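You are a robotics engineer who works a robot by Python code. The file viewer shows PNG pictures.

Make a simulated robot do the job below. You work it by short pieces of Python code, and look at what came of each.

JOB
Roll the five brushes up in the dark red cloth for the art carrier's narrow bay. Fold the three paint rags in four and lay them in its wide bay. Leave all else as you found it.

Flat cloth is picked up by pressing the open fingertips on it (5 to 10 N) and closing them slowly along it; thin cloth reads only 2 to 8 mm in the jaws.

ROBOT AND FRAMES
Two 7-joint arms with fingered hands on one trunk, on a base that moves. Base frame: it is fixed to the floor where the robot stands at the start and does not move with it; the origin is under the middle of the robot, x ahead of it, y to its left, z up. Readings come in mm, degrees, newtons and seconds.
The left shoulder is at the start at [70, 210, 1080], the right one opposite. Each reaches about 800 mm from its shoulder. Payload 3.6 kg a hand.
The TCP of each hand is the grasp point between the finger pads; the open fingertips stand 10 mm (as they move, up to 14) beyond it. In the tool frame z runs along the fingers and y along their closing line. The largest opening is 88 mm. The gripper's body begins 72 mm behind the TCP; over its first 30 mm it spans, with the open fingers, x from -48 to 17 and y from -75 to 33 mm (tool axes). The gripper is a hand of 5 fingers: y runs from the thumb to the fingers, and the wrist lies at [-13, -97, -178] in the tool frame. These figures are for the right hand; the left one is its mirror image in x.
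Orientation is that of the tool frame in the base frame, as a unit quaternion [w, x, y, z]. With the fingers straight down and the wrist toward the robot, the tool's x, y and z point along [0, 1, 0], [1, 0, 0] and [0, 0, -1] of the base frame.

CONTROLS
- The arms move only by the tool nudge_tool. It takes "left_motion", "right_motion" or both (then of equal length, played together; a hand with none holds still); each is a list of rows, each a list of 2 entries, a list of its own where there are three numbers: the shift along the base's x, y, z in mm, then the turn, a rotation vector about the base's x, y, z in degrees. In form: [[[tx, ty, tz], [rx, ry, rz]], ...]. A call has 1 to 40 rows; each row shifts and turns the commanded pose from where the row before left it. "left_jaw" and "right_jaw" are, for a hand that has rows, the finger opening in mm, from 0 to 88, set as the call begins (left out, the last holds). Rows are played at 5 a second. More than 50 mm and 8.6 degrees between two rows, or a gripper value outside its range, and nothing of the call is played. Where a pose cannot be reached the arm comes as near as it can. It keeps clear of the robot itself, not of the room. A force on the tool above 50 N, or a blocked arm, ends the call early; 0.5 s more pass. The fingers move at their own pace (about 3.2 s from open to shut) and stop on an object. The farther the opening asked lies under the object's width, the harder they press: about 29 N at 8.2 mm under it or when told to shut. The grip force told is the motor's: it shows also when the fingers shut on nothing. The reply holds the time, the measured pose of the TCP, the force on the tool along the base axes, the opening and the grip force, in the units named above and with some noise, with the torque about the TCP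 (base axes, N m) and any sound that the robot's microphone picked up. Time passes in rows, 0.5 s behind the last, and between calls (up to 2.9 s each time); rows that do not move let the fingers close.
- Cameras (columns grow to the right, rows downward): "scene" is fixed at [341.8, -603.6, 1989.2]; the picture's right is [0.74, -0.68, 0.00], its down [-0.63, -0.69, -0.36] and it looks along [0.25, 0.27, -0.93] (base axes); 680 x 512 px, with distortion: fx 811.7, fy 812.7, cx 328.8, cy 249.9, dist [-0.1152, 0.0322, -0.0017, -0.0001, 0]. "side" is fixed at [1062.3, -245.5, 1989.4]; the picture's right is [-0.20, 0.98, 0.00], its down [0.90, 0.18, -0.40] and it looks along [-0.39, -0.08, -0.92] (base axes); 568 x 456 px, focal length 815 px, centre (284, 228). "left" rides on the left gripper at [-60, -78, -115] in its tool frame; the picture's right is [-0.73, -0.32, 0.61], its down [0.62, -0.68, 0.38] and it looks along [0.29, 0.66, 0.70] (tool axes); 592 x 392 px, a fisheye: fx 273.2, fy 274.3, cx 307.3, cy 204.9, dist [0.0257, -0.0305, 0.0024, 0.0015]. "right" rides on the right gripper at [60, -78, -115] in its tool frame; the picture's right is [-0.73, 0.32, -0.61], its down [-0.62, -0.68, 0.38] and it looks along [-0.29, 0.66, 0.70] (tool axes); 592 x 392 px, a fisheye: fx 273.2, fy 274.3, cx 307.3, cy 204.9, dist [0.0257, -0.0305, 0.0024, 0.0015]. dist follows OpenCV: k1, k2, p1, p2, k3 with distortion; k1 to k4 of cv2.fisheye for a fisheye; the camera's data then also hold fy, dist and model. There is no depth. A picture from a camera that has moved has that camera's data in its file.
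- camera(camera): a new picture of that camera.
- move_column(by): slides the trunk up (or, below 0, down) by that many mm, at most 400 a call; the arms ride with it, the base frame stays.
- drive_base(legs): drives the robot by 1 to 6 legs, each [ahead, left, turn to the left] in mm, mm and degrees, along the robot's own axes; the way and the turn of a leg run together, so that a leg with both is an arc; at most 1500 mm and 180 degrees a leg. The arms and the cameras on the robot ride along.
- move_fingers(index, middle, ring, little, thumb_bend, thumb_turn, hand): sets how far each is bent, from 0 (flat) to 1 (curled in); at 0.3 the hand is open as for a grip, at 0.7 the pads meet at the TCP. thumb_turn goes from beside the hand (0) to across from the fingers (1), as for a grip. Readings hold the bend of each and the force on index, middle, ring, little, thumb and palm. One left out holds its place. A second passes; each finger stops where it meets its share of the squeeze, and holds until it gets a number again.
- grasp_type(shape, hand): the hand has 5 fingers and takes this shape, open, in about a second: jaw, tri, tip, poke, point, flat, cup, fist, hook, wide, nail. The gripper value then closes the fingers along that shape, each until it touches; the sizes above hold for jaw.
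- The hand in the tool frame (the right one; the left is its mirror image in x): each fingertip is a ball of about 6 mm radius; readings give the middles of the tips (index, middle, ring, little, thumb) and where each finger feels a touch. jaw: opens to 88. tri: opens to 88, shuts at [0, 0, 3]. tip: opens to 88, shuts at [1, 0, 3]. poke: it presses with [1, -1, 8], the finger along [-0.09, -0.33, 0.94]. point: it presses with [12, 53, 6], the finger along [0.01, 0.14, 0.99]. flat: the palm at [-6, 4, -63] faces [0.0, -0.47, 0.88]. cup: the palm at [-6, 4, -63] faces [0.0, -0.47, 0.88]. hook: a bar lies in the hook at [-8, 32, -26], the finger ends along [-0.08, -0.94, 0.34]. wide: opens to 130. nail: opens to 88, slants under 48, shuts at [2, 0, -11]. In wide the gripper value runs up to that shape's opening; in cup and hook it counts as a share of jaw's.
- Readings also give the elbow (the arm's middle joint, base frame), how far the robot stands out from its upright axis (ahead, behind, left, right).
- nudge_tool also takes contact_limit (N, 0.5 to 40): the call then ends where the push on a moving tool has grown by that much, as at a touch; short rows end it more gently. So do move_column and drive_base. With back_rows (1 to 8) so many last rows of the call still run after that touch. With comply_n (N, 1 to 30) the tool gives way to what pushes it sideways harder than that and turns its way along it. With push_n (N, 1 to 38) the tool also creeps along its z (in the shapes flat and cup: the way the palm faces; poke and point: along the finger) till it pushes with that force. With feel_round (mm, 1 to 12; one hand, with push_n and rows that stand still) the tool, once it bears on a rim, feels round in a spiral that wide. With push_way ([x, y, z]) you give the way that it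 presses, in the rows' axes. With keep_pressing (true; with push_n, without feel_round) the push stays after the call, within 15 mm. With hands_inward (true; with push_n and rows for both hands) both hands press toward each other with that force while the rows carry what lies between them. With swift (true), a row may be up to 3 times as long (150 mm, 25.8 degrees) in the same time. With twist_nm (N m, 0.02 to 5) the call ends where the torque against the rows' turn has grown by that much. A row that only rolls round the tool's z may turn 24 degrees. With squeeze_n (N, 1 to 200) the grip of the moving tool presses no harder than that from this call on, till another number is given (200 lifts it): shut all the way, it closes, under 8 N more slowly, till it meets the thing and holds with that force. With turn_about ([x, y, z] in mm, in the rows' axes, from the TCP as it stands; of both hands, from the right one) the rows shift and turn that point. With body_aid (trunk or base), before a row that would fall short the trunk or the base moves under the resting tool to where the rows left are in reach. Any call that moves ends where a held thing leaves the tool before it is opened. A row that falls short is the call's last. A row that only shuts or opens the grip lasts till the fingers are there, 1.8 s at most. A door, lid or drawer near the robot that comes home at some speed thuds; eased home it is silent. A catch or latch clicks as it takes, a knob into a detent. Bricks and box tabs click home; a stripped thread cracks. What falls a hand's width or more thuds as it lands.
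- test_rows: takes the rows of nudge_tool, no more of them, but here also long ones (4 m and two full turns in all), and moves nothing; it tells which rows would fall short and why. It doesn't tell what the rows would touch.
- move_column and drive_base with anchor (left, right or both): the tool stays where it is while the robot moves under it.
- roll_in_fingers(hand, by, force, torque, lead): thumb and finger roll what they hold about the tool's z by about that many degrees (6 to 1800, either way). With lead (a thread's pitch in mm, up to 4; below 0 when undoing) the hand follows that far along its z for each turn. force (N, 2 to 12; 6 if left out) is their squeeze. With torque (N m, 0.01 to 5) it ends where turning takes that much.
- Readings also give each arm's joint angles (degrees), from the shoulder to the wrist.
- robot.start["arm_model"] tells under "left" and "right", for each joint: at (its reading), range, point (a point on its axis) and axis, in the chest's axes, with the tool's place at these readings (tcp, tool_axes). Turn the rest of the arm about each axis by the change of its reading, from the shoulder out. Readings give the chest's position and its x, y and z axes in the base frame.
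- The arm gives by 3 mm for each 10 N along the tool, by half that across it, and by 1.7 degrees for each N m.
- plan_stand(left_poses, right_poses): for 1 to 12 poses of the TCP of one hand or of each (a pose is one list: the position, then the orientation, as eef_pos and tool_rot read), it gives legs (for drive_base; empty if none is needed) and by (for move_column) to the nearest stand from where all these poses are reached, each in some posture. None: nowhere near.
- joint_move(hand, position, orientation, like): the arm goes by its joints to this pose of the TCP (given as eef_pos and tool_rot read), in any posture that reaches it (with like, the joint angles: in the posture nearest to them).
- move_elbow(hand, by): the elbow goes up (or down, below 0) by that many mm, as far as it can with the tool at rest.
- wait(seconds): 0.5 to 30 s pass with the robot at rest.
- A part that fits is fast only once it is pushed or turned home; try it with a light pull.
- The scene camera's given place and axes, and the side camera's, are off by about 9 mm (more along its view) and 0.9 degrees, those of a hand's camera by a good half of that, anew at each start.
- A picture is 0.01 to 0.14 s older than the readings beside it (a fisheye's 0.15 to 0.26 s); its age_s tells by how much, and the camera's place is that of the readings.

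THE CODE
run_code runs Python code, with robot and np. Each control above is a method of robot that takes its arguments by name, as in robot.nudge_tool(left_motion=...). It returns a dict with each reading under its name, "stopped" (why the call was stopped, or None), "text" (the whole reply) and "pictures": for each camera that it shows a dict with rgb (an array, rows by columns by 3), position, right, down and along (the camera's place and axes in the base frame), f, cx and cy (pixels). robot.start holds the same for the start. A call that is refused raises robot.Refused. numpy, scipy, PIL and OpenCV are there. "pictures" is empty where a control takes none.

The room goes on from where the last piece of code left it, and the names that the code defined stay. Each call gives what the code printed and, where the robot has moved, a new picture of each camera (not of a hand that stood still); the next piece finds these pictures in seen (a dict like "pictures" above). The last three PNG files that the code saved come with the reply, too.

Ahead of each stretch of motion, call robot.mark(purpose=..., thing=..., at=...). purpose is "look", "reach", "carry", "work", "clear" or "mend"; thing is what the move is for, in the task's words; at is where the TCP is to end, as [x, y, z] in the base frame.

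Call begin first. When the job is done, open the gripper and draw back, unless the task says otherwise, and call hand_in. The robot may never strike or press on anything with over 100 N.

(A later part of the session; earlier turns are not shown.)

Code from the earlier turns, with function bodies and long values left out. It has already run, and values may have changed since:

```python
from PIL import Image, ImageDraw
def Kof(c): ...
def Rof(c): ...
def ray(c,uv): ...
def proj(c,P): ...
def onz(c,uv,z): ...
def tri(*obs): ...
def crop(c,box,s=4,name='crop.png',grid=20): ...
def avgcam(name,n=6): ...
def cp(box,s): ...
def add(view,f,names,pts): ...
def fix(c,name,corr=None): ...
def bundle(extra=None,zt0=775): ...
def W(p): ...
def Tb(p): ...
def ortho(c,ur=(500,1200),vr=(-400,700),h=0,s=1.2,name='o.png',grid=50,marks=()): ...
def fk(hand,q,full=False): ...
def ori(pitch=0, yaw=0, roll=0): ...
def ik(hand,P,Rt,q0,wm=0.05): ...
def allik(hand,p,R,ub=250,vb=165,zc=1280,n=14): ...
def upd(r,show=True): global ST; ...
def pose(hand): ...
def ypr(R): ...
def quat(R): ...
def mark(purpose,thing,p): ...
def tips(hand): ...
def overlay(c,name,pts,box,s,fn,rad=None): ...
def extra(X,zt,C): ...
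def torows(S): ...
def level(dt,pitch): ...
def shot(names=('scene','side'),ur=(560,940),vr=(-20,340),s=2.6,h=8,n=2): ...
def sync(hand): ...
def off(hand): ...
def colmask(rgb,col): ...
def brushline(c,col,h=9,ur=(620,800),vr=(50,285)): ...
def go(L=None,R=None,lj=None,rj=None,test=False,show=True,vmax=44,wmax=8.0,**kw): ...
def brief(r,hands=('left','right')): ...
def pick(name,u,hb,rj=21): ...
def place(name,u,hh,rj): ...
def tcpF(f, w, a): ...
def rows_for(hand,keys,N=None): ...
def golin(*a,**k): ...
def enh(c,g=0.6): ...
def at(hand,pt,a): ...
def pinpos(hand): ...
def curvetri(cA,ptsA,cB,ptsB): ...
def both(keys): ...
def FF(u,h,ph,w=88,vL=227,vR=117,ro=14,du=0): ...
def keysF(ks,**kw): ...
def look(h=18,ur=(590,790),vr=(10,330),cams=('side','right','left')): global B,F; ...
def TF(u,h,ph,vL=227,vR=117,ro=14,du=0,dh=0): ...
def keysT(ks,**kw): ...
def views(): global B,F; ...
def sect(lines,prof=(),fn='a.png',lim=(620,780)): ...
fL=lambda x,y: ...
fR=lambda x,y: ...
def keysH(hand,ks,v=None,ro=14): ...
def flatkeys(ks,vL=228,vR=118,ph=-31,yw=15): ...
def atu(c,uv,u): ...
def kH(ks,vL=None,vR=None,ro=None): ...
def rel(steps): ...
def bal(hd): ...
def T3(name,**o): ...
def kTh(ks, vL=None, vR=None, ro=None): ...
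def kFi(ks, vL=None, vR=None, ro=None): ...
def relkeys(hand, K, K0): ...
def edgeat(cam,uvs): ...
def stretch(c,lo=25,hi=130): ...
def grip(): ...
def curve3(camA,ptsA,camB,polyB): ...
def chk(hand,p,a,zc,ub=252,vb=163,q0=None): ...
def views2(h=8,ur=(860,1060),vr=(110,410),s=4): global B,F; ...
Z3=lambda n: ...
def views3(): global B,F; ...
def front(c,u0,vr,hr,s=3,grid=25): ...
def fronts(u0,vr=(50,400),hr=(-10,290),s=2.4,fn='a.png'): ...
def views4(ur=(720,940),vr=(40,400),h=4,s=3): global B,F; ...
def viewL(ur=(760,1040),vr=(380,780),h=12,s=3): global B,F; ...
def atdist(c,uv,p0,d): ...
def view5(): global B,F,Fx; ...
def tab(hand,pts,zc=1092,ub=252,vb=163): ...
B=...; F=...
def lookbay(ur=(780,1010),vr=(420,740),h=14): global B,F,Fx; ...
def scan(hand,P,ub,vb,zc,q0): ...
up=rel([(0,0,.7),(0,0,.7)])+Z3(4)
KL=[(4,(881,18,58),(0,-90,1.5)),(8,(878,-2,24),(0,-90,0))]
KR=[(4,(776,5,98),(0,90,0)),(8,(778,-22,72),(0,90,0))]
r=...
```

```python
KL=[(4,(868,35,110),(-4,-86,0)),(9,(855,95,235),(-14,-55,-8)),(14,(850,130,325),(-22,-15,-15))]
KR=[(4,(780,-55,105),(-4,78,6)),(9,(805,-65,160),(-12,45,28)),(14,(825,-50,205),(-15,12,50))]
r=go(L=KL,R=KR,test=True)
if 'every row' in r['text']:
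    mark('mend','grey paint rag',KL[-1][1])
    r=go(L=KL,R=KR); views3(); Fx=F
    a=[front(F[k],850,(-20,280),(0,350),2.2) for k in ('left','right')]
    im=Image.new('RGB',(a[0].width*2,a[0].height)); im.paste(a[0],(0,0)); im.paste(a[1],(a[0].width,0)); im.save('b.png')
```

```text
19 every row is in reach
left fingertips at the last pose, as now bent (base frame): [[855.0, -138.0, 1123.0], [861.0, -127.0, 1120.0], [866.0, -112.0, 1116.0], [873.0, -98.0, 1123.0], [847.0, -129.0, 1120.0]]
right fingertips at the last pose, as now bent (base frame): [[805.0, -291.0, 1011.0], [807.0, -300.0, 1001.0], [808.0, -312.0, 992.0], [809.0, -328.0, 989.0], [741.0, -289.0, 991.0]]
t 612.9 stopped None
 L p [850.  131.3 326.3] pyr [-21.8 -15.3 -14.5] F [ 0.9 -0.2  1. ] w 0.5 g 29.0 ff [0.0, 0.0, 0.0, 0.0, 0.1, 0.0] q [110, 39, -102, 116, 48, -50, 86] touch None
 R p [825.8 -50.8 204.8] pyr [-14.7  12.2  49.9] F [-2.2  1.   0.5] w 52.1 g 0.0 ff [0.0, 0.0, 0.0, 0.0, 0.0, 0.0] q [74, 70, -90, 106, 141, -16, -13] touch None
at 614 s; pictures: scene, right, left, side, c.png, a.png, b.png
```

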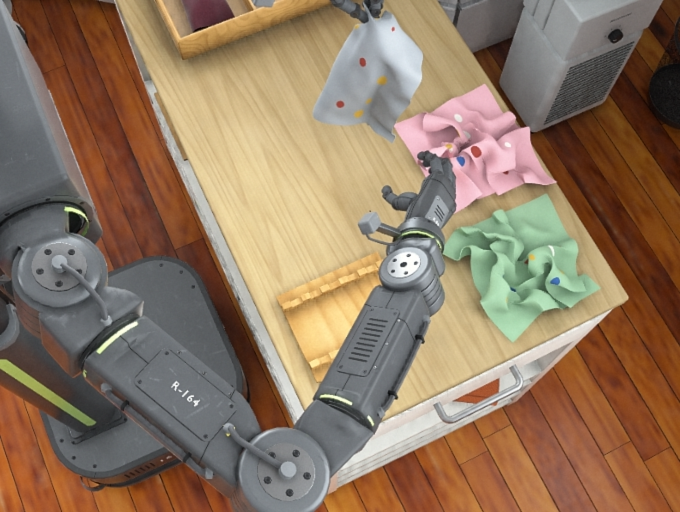

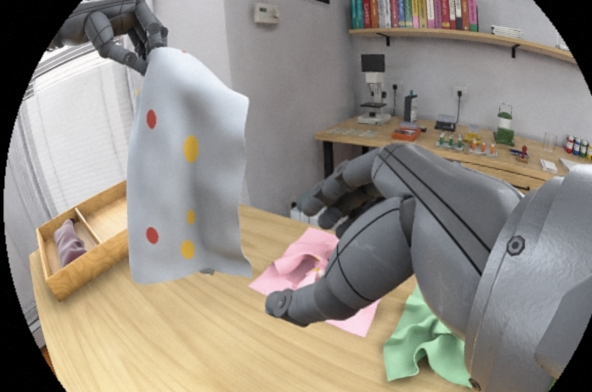

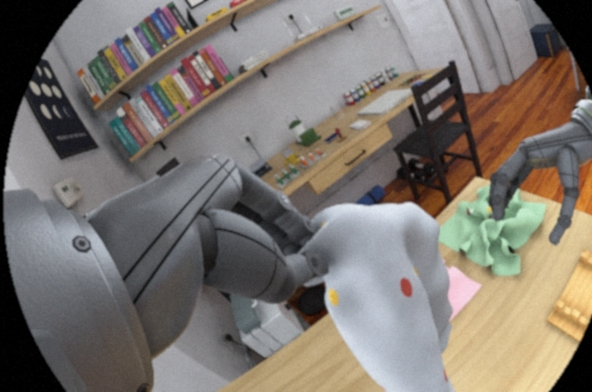

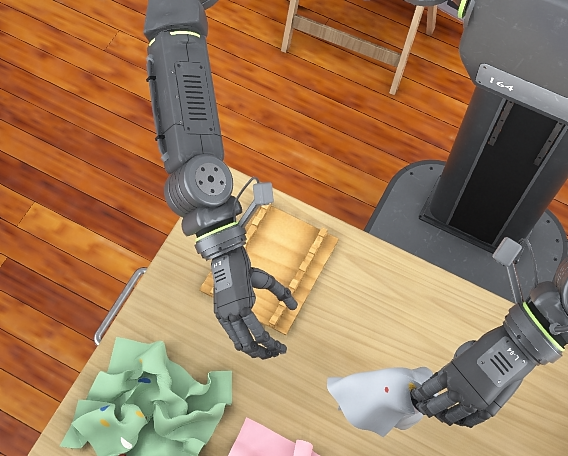

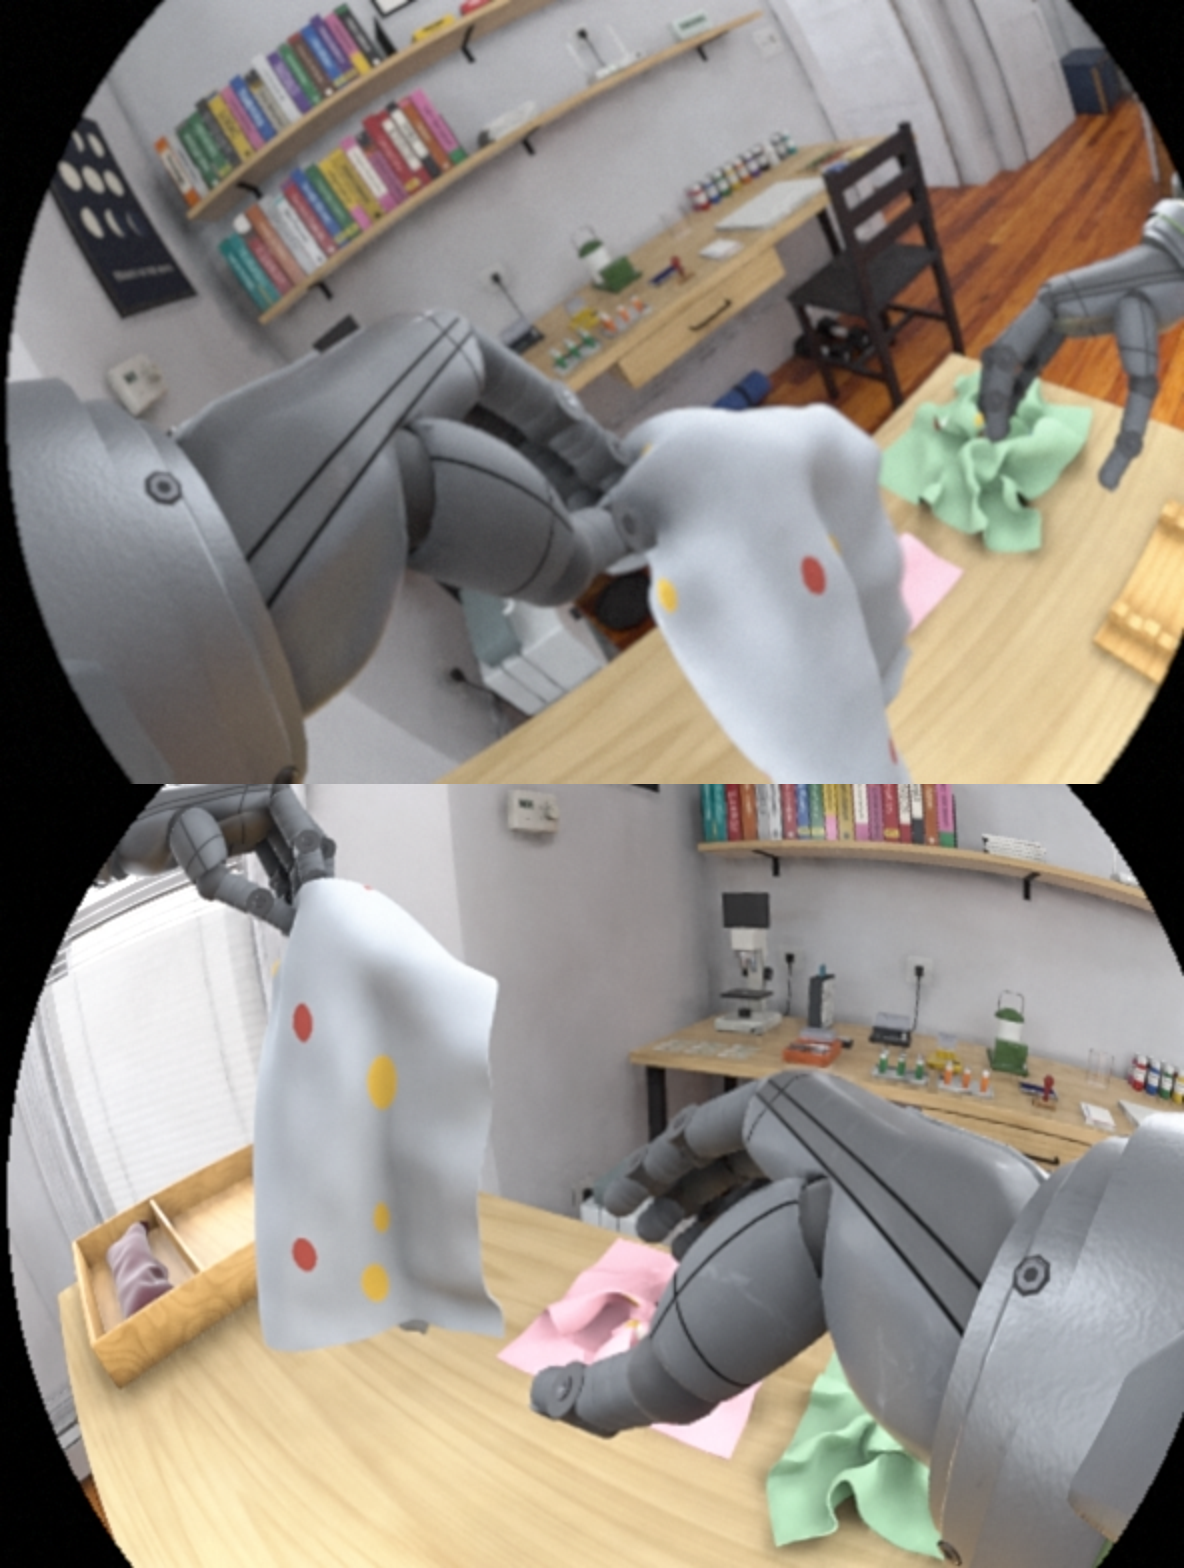

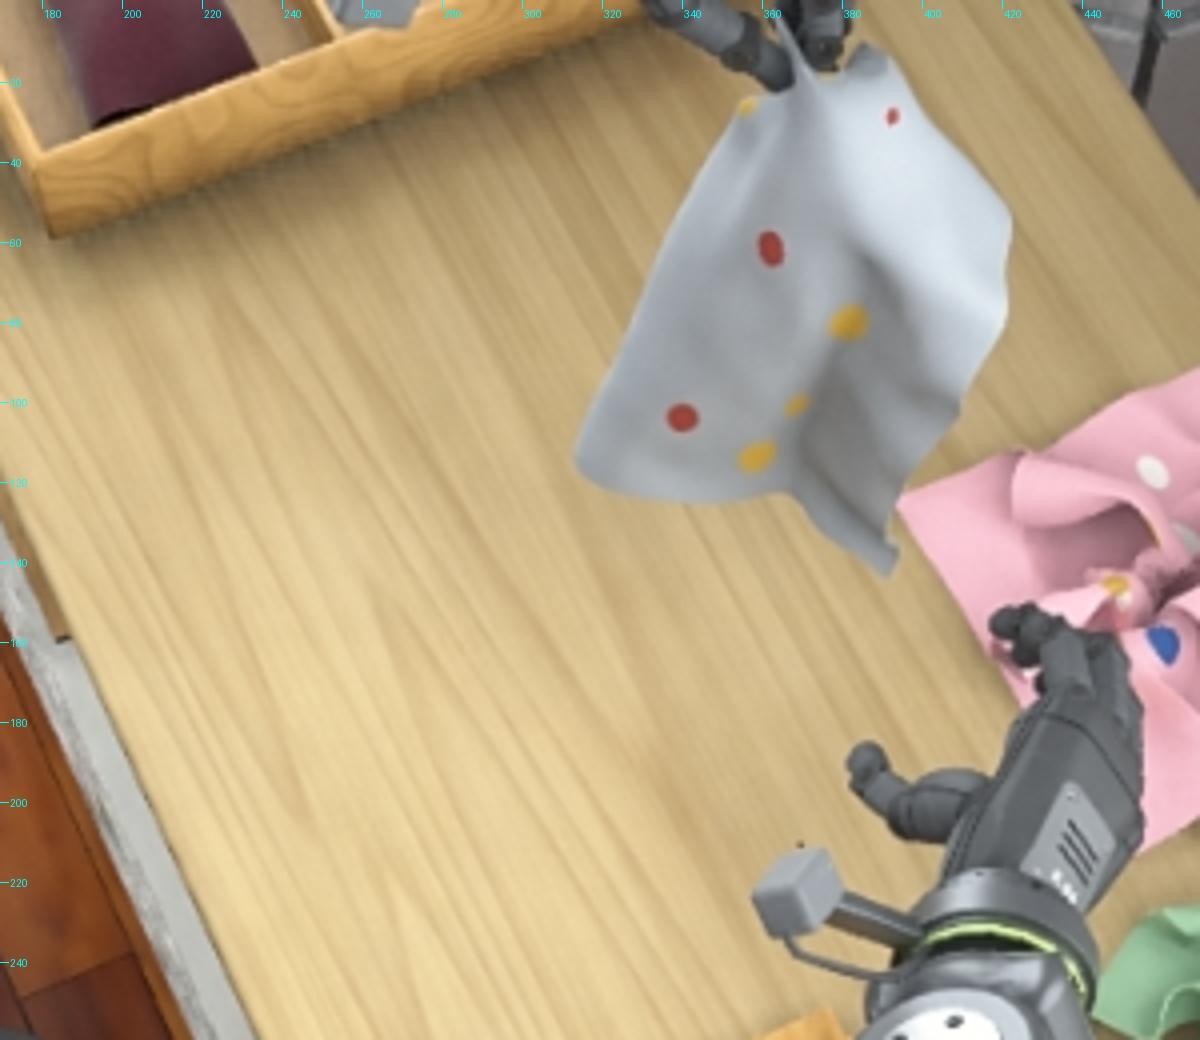

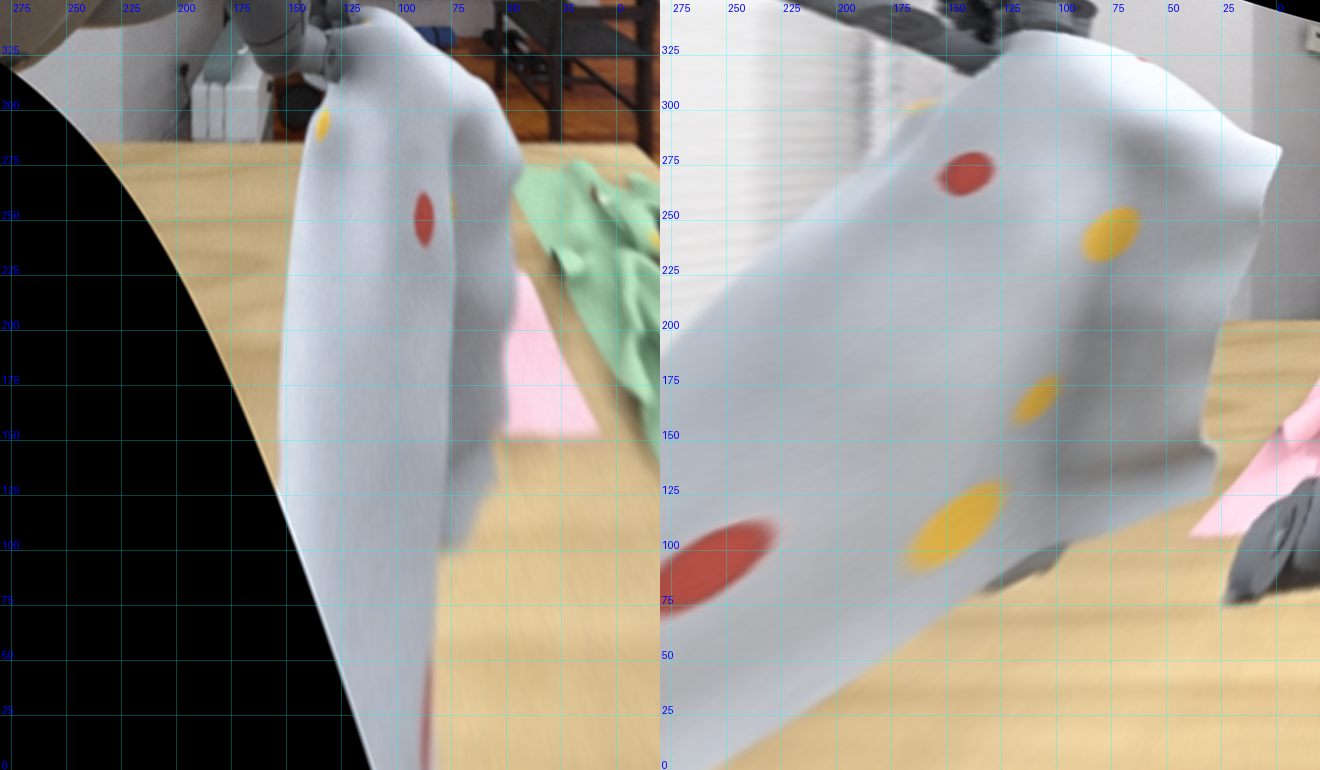

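```python
crop(B['side'],(315,345,445,450),9,'a.png',10); crop(B['right'],(110,20,280,300),5,'b.png',10); crop(B['scene'],(305,0,435,150),8,'c.png',10)
T3('crease bottom',right=(133,280),scene=(314,117))
T3('open bottom',right=(251,276),scene=(391.5,143))
T3('top right a',right=(248.5,98),scene=(422,54))
T3('top right b',right=(248.5,98),scene=(421,78))
T3('red1',right=(151,119),scene=(362,61.5))
T3('y1',right=(191,149),scene=(382,80))
T3('red2',right=(152,235),scene=(340,104))
T3('y3',right=(187.5,249),scene=(358.5,113))
T3('small red',scene=(392.5,28.5),side=(386.5,389.5))
```

```text
crease bottom [766.2 124.3 135. ] [0.8, 0.8]
open bottom [860.5  46.3 108.9] [0.8, 0.8]
top right a [911.8  68.7 276.3] [4.4, 4.4]
top right b [887.2  36.7 279.5] [0.6, 0.6]
red1 [827.8  95.6 277.8] [0.6, 0.6]
y1 [850.2  76.5 244.9] [1.1, 1.1]
red2 [799.9 104.1 177.5] [0.6, 0.6]
y3 [826.5  94.6 148.1] [0.8, 0.8]
small red [869.6  93.2 329.7] [0.4, 0.4]
at 614 s; pictures: a.png, b.png, c.png
```

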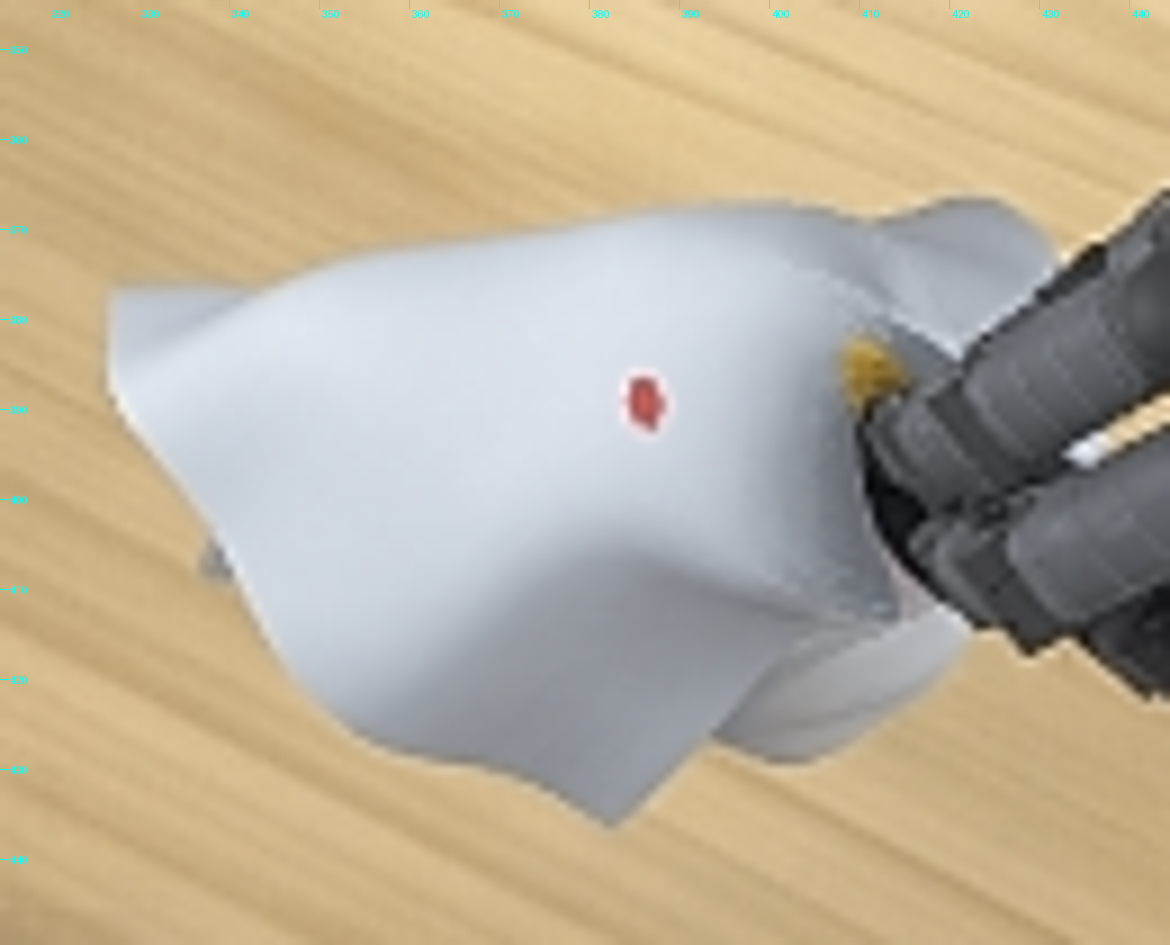

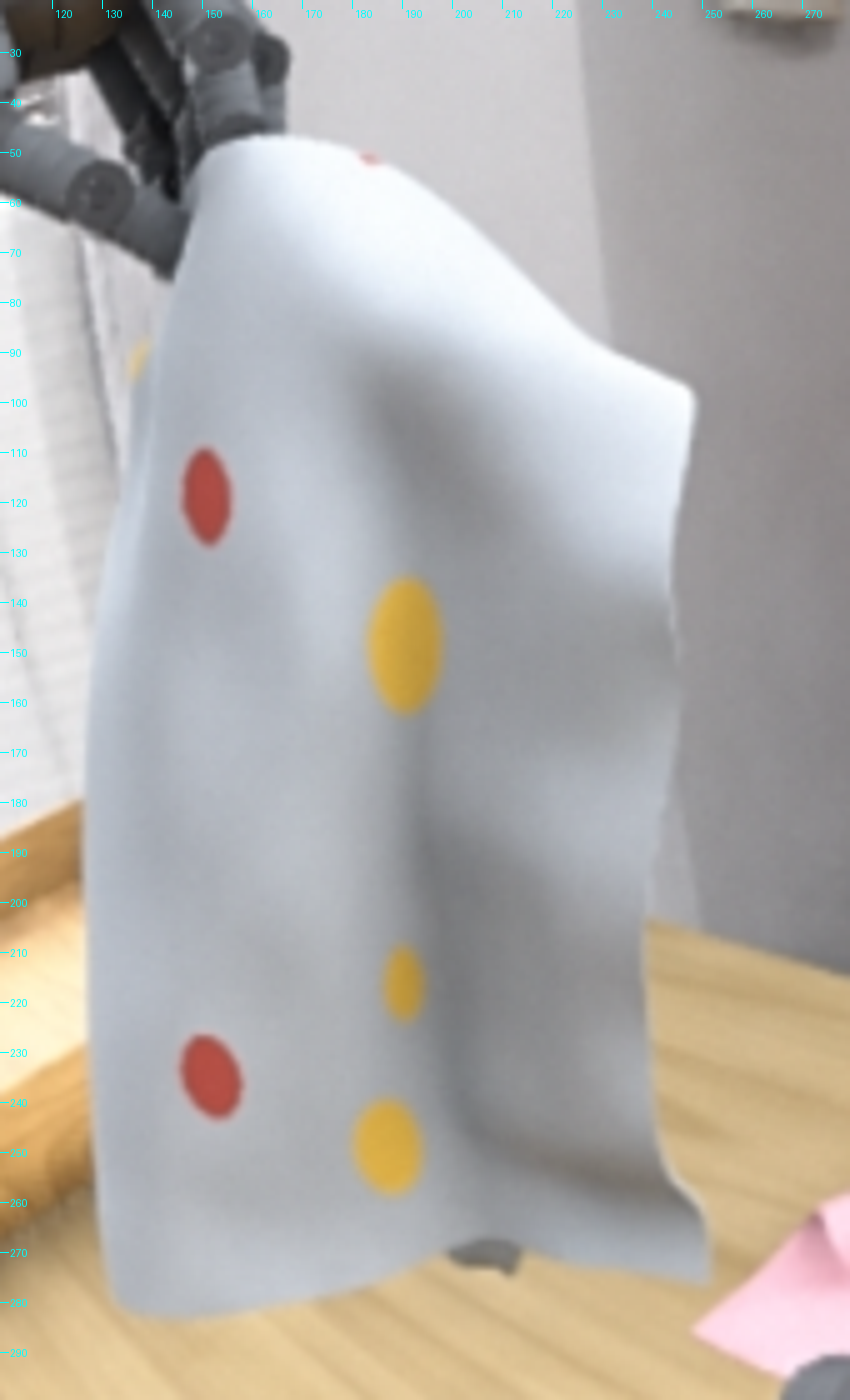

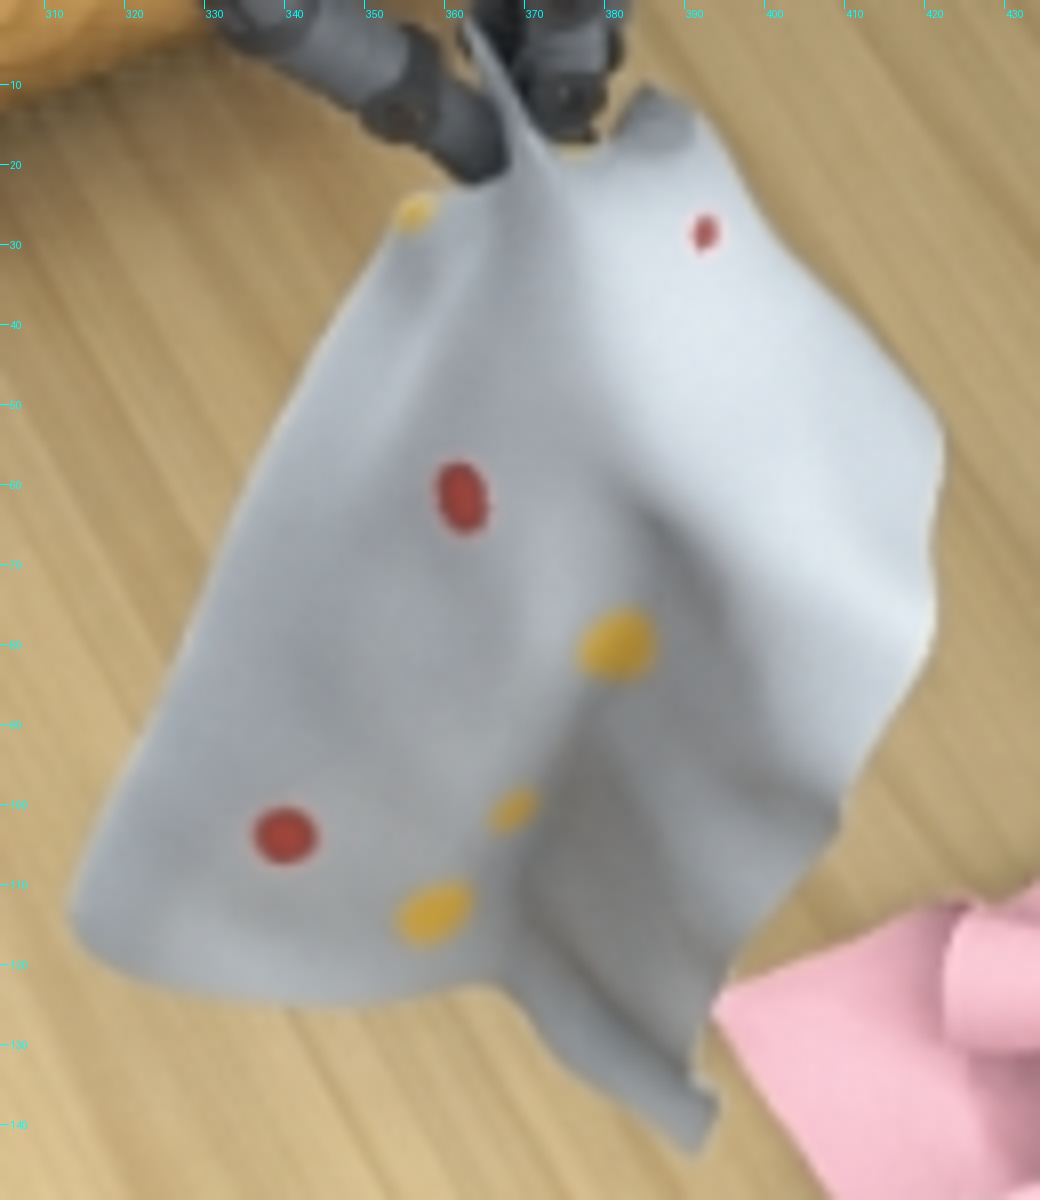

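```python
c0=T3('corner',right=(251.3,276),scene=(391.5,143.5))
T3('e1',right=(250,263),scene=(394,137)); T3('e2',right=(241,251),scene=(391,132)); T3('e3',right=(238,205),scene=(397,114))
T3('b1',right=(224,272),scene=(374,132.5)); T3('b2',right=(208,268),scene=(366,122))
print(T3('low corner',right=(212,274),side=(337.5,407)))
print(ori(0,36,62).round(2))
tab('right',[((852,58,125),(0,36,62)),((875,25,145),(0,36,62))],1190,300,121)
```

```text
corner [859.7  44.8 110.3] [0.8, 0.8]
e1 [863.7  46.6 124.2] [0.8, 0.8]
e2 [856.5  46.3 144.9] [1.1, 1.1]
e3 [863.4  45.6 191.3] [0.1, 0.1]
b1 [843.6  70.2 115.6] [0.6, 0.6]
b2 [841.2  94.7 111.8] [0.4, 0.4]
low corner [848.8  61.3 117.7] [21.1, 21.1]
[848.8  61.3 117.7]
[[-0.3  0.8 -0.5]
 [ 0.4  0.6  0.7]
 [ 0.9  0.  -0.5]]
(852, 58, 125) (0, 36, 62) [ 56.  33. -65.  63. 132. -59. -14.] 0.0 22.3
(875, 25, 145) (0, 36, 62) [ 59.  32. -62.  54. 132. -67. -16.] 0.0 14.4
at 614 s; pictures: none, as the robot has not moved
```

```python
KR=[(4,(868,-5,170),(-6,22,58)),(7,(868,27,150),(0,27,62)),(10,(852,60,130),(0,27,62))]
r=go(R=KR,test=True)
if 'every row' in r['text']:
    mark('mend','grey paint rag',KR[-1][1])
    r=go(R=KR,rj=34); views3(); Fx=F; print(tips('right').round())
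    crop(B['right'],(160,80,420,360),4,'b.png',20)
```

```text
10 every row is in reach
right fingertips at the last pose, as now bent (base frame): [[863.0, -186.0, 929.0], [864.0, -193.0, 916.0], [866.0, -202.0, 905.0], [870.0, -216.0, 899.0], [798.0, -201.0, 925.0]]
t 616.7 stopped None
 R p [852.3  59.7 129.5] pyr [ 0.1 27.1 62.1] F [-1.3  1.2  0.8] w 33.6 g 0.0 ff [0.0, 0.0, 0.0, 0.1, 0.0, 0.0] q [60, 40, -76, 76, 140, -42, -10] touch None
[[870.  75. 132.]
 [874.  68. 121.]
 [877.  61. 109.]
 [886.  48. 102.]
 [831.  50. 128.]]
at 617 s; pictures: scene, right, side, c.png, a.png, b.png
```

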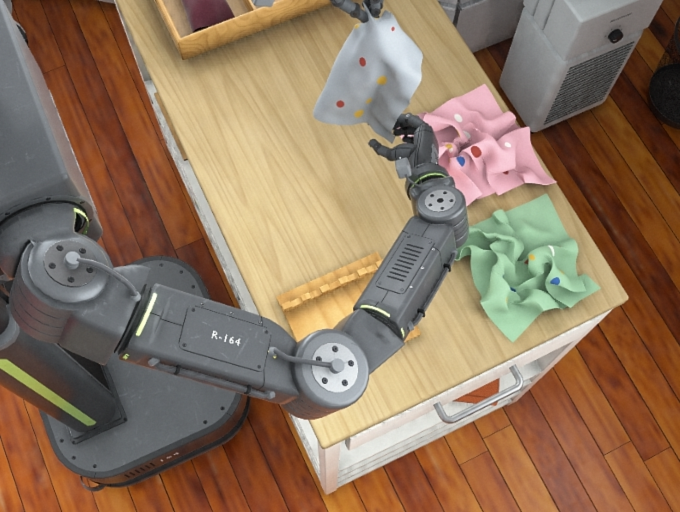

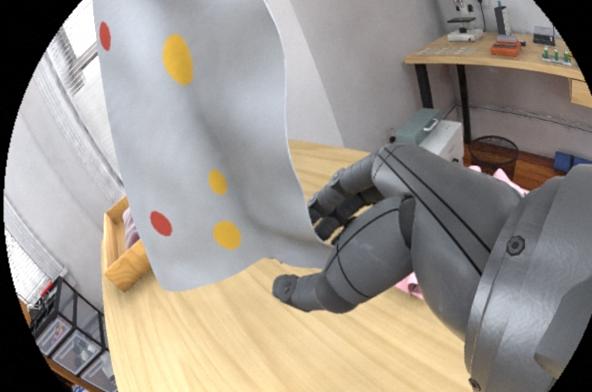

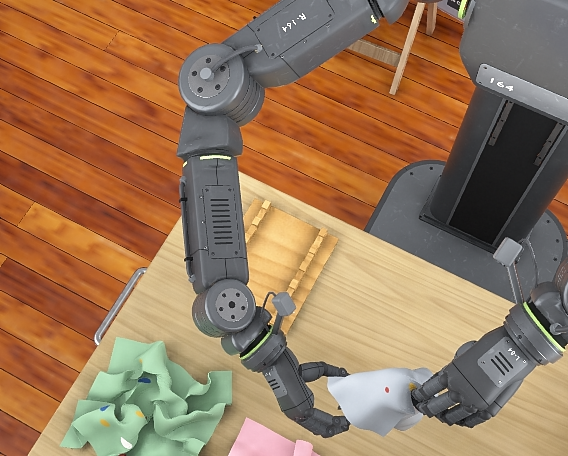

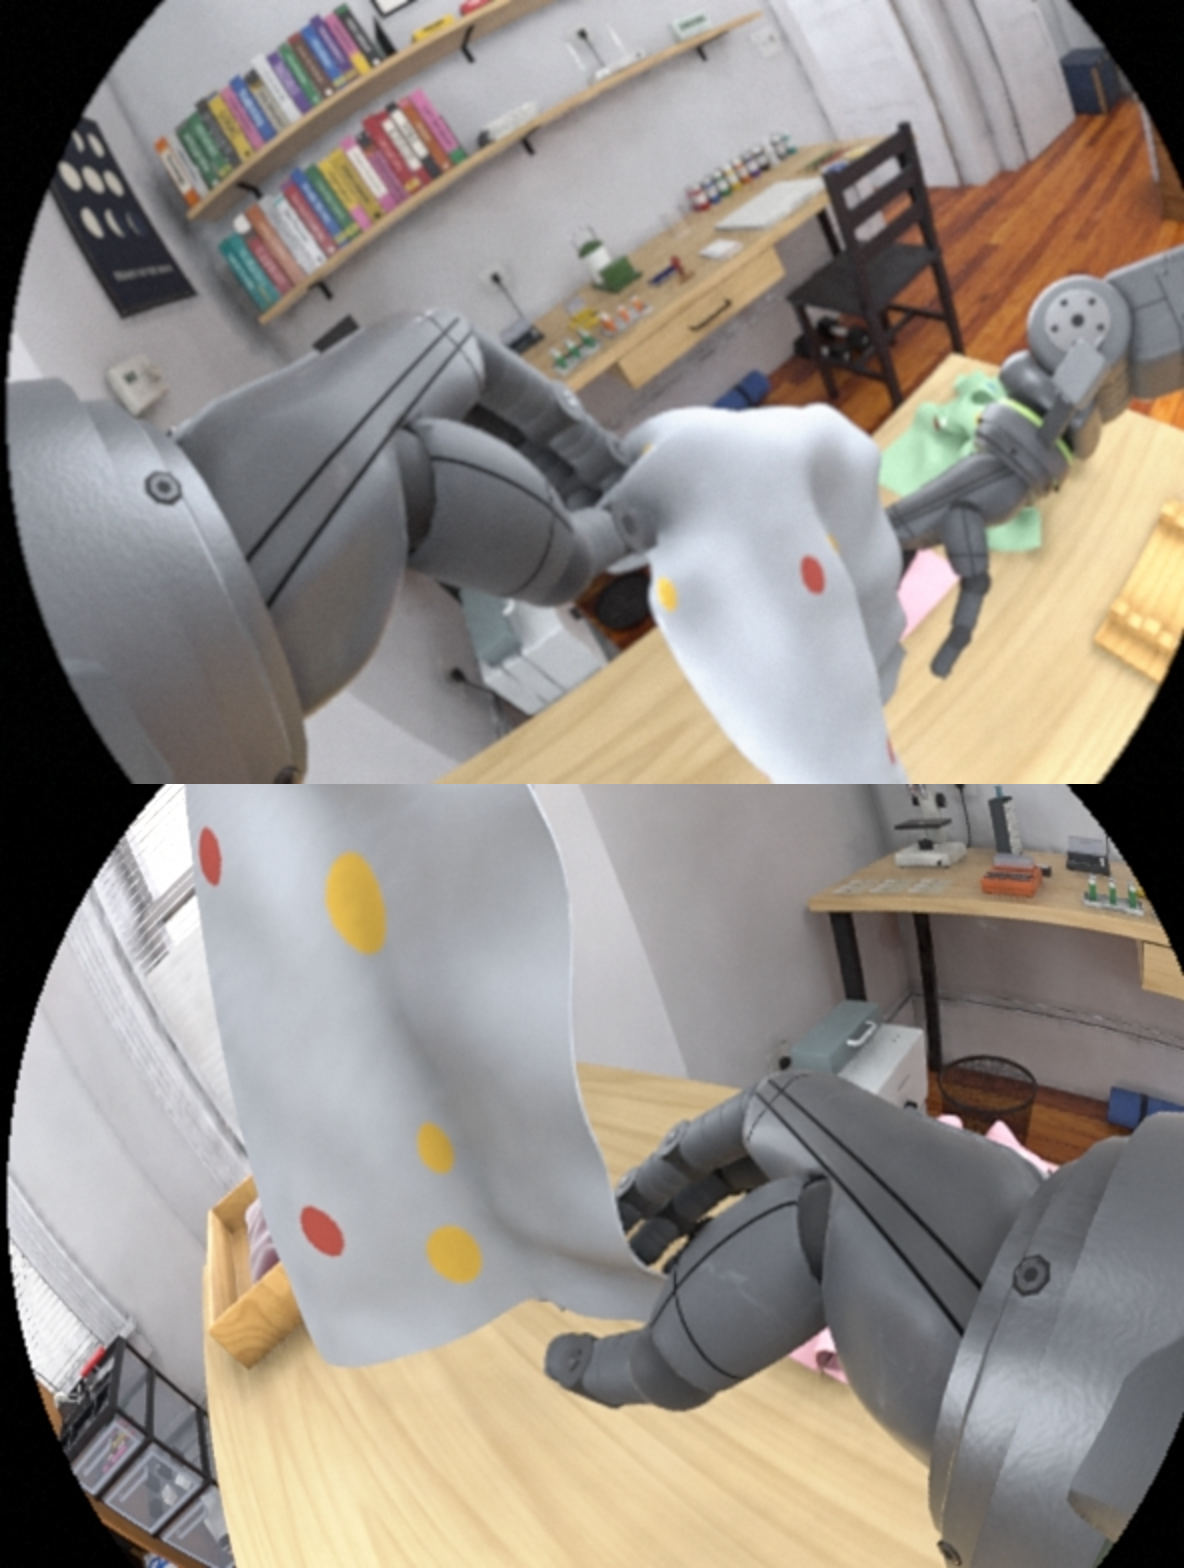

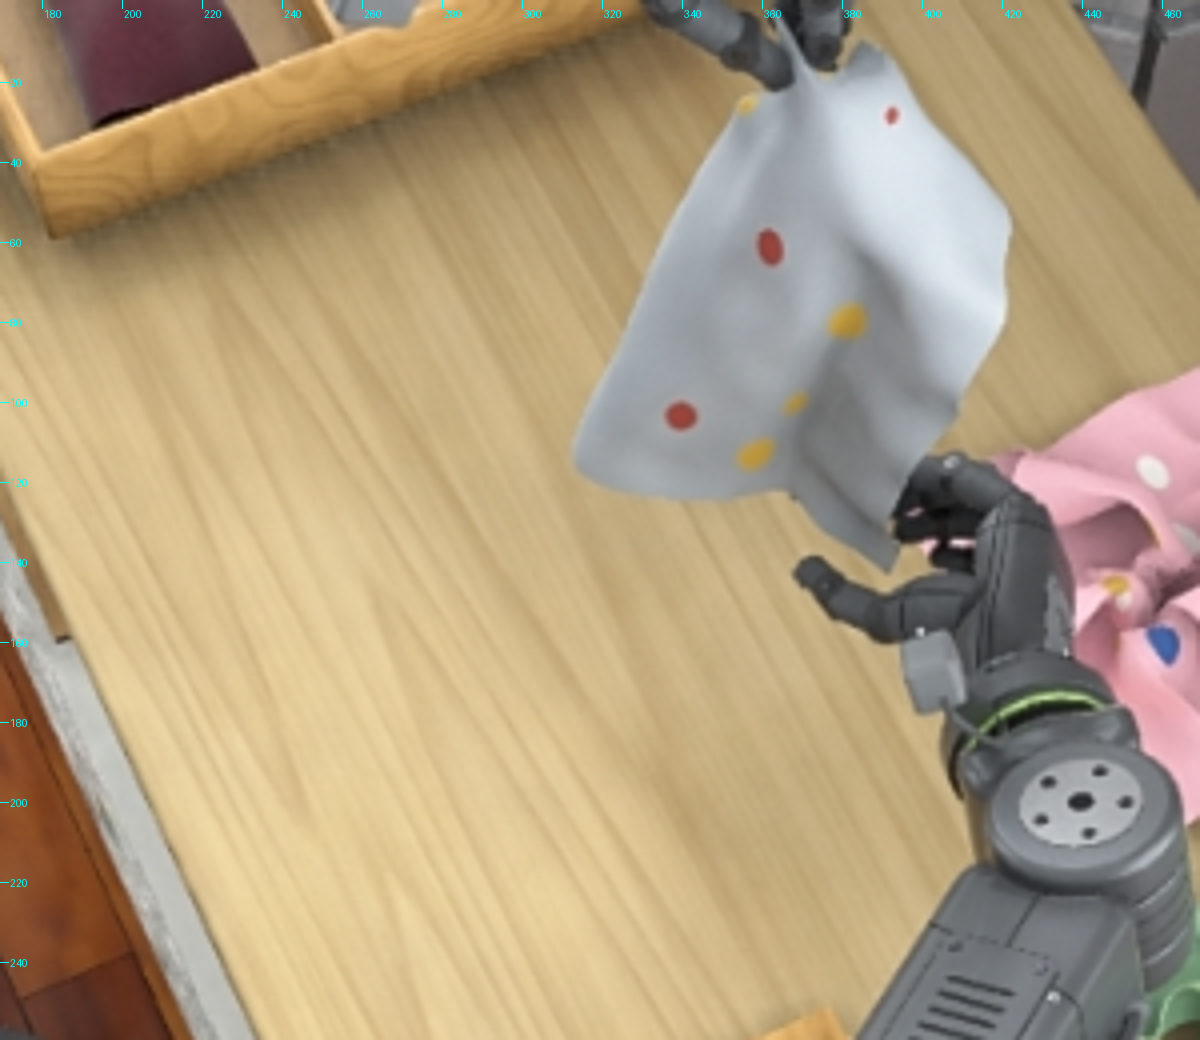

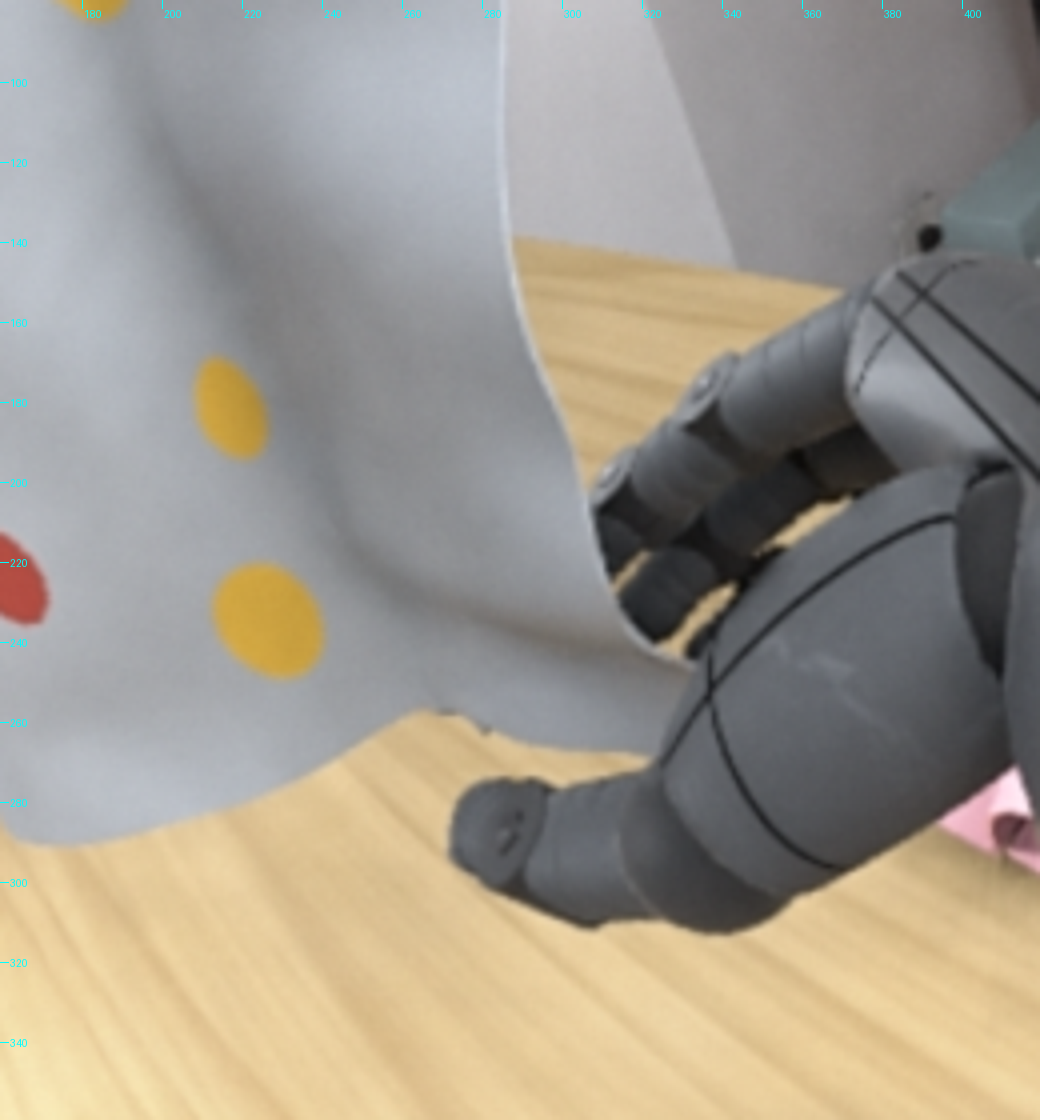

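```python
r=go(R=[(2,(851,63,130),(0,27,62)),(7,(851,63,130),(0,27,62))],rj=0)
KR=[(3,(850,30,150),(-3,24,58)),(9,(840,-30,250),(-15,12,40))]
r=go(R=KR,test=True)
if 'every row' in r['text']:
    mark('mend','grey paint rag',KR[-1][1])
    r=go(R=KR); views3(); Fx=F
```

```text
t 618.7 stopped None
 R p [851.3  62.7 129.9] pyr [ 0.1 27.1 62.1] F [-1.2  1.3  0.8] w 0.0 g 29.0 ff [0.0, 0.1, 0.1, 0.1, 0.0, 0.0] q [60, 40, -76, 76, 139, -41, -10] touch None
9 every row is in reach
right fingertips at the last pose, as now bent (base frame): [[795.0, -272.0, 1047.0], [798.0, -284.0, 1036.0], [794.0, -297.0, 1031.0], [794.0, -313.0, 1031.0], [786.0, -276.0, 1040.0]]
t 621.7 stopped None
 R p [840.7 -30.6 249.8] pyr [-15.1  12.3  40. ] F [-1.5  1.4  0.8] w 0.0 g 28.9 ff [0.0, 0.0, 0.1, 0.1, 0.1, 0.0] q [92, 67, -100, 111, 95, -18, 35] touch None
at 622 s; pictures: scene, right, side, c.png, a.png
```

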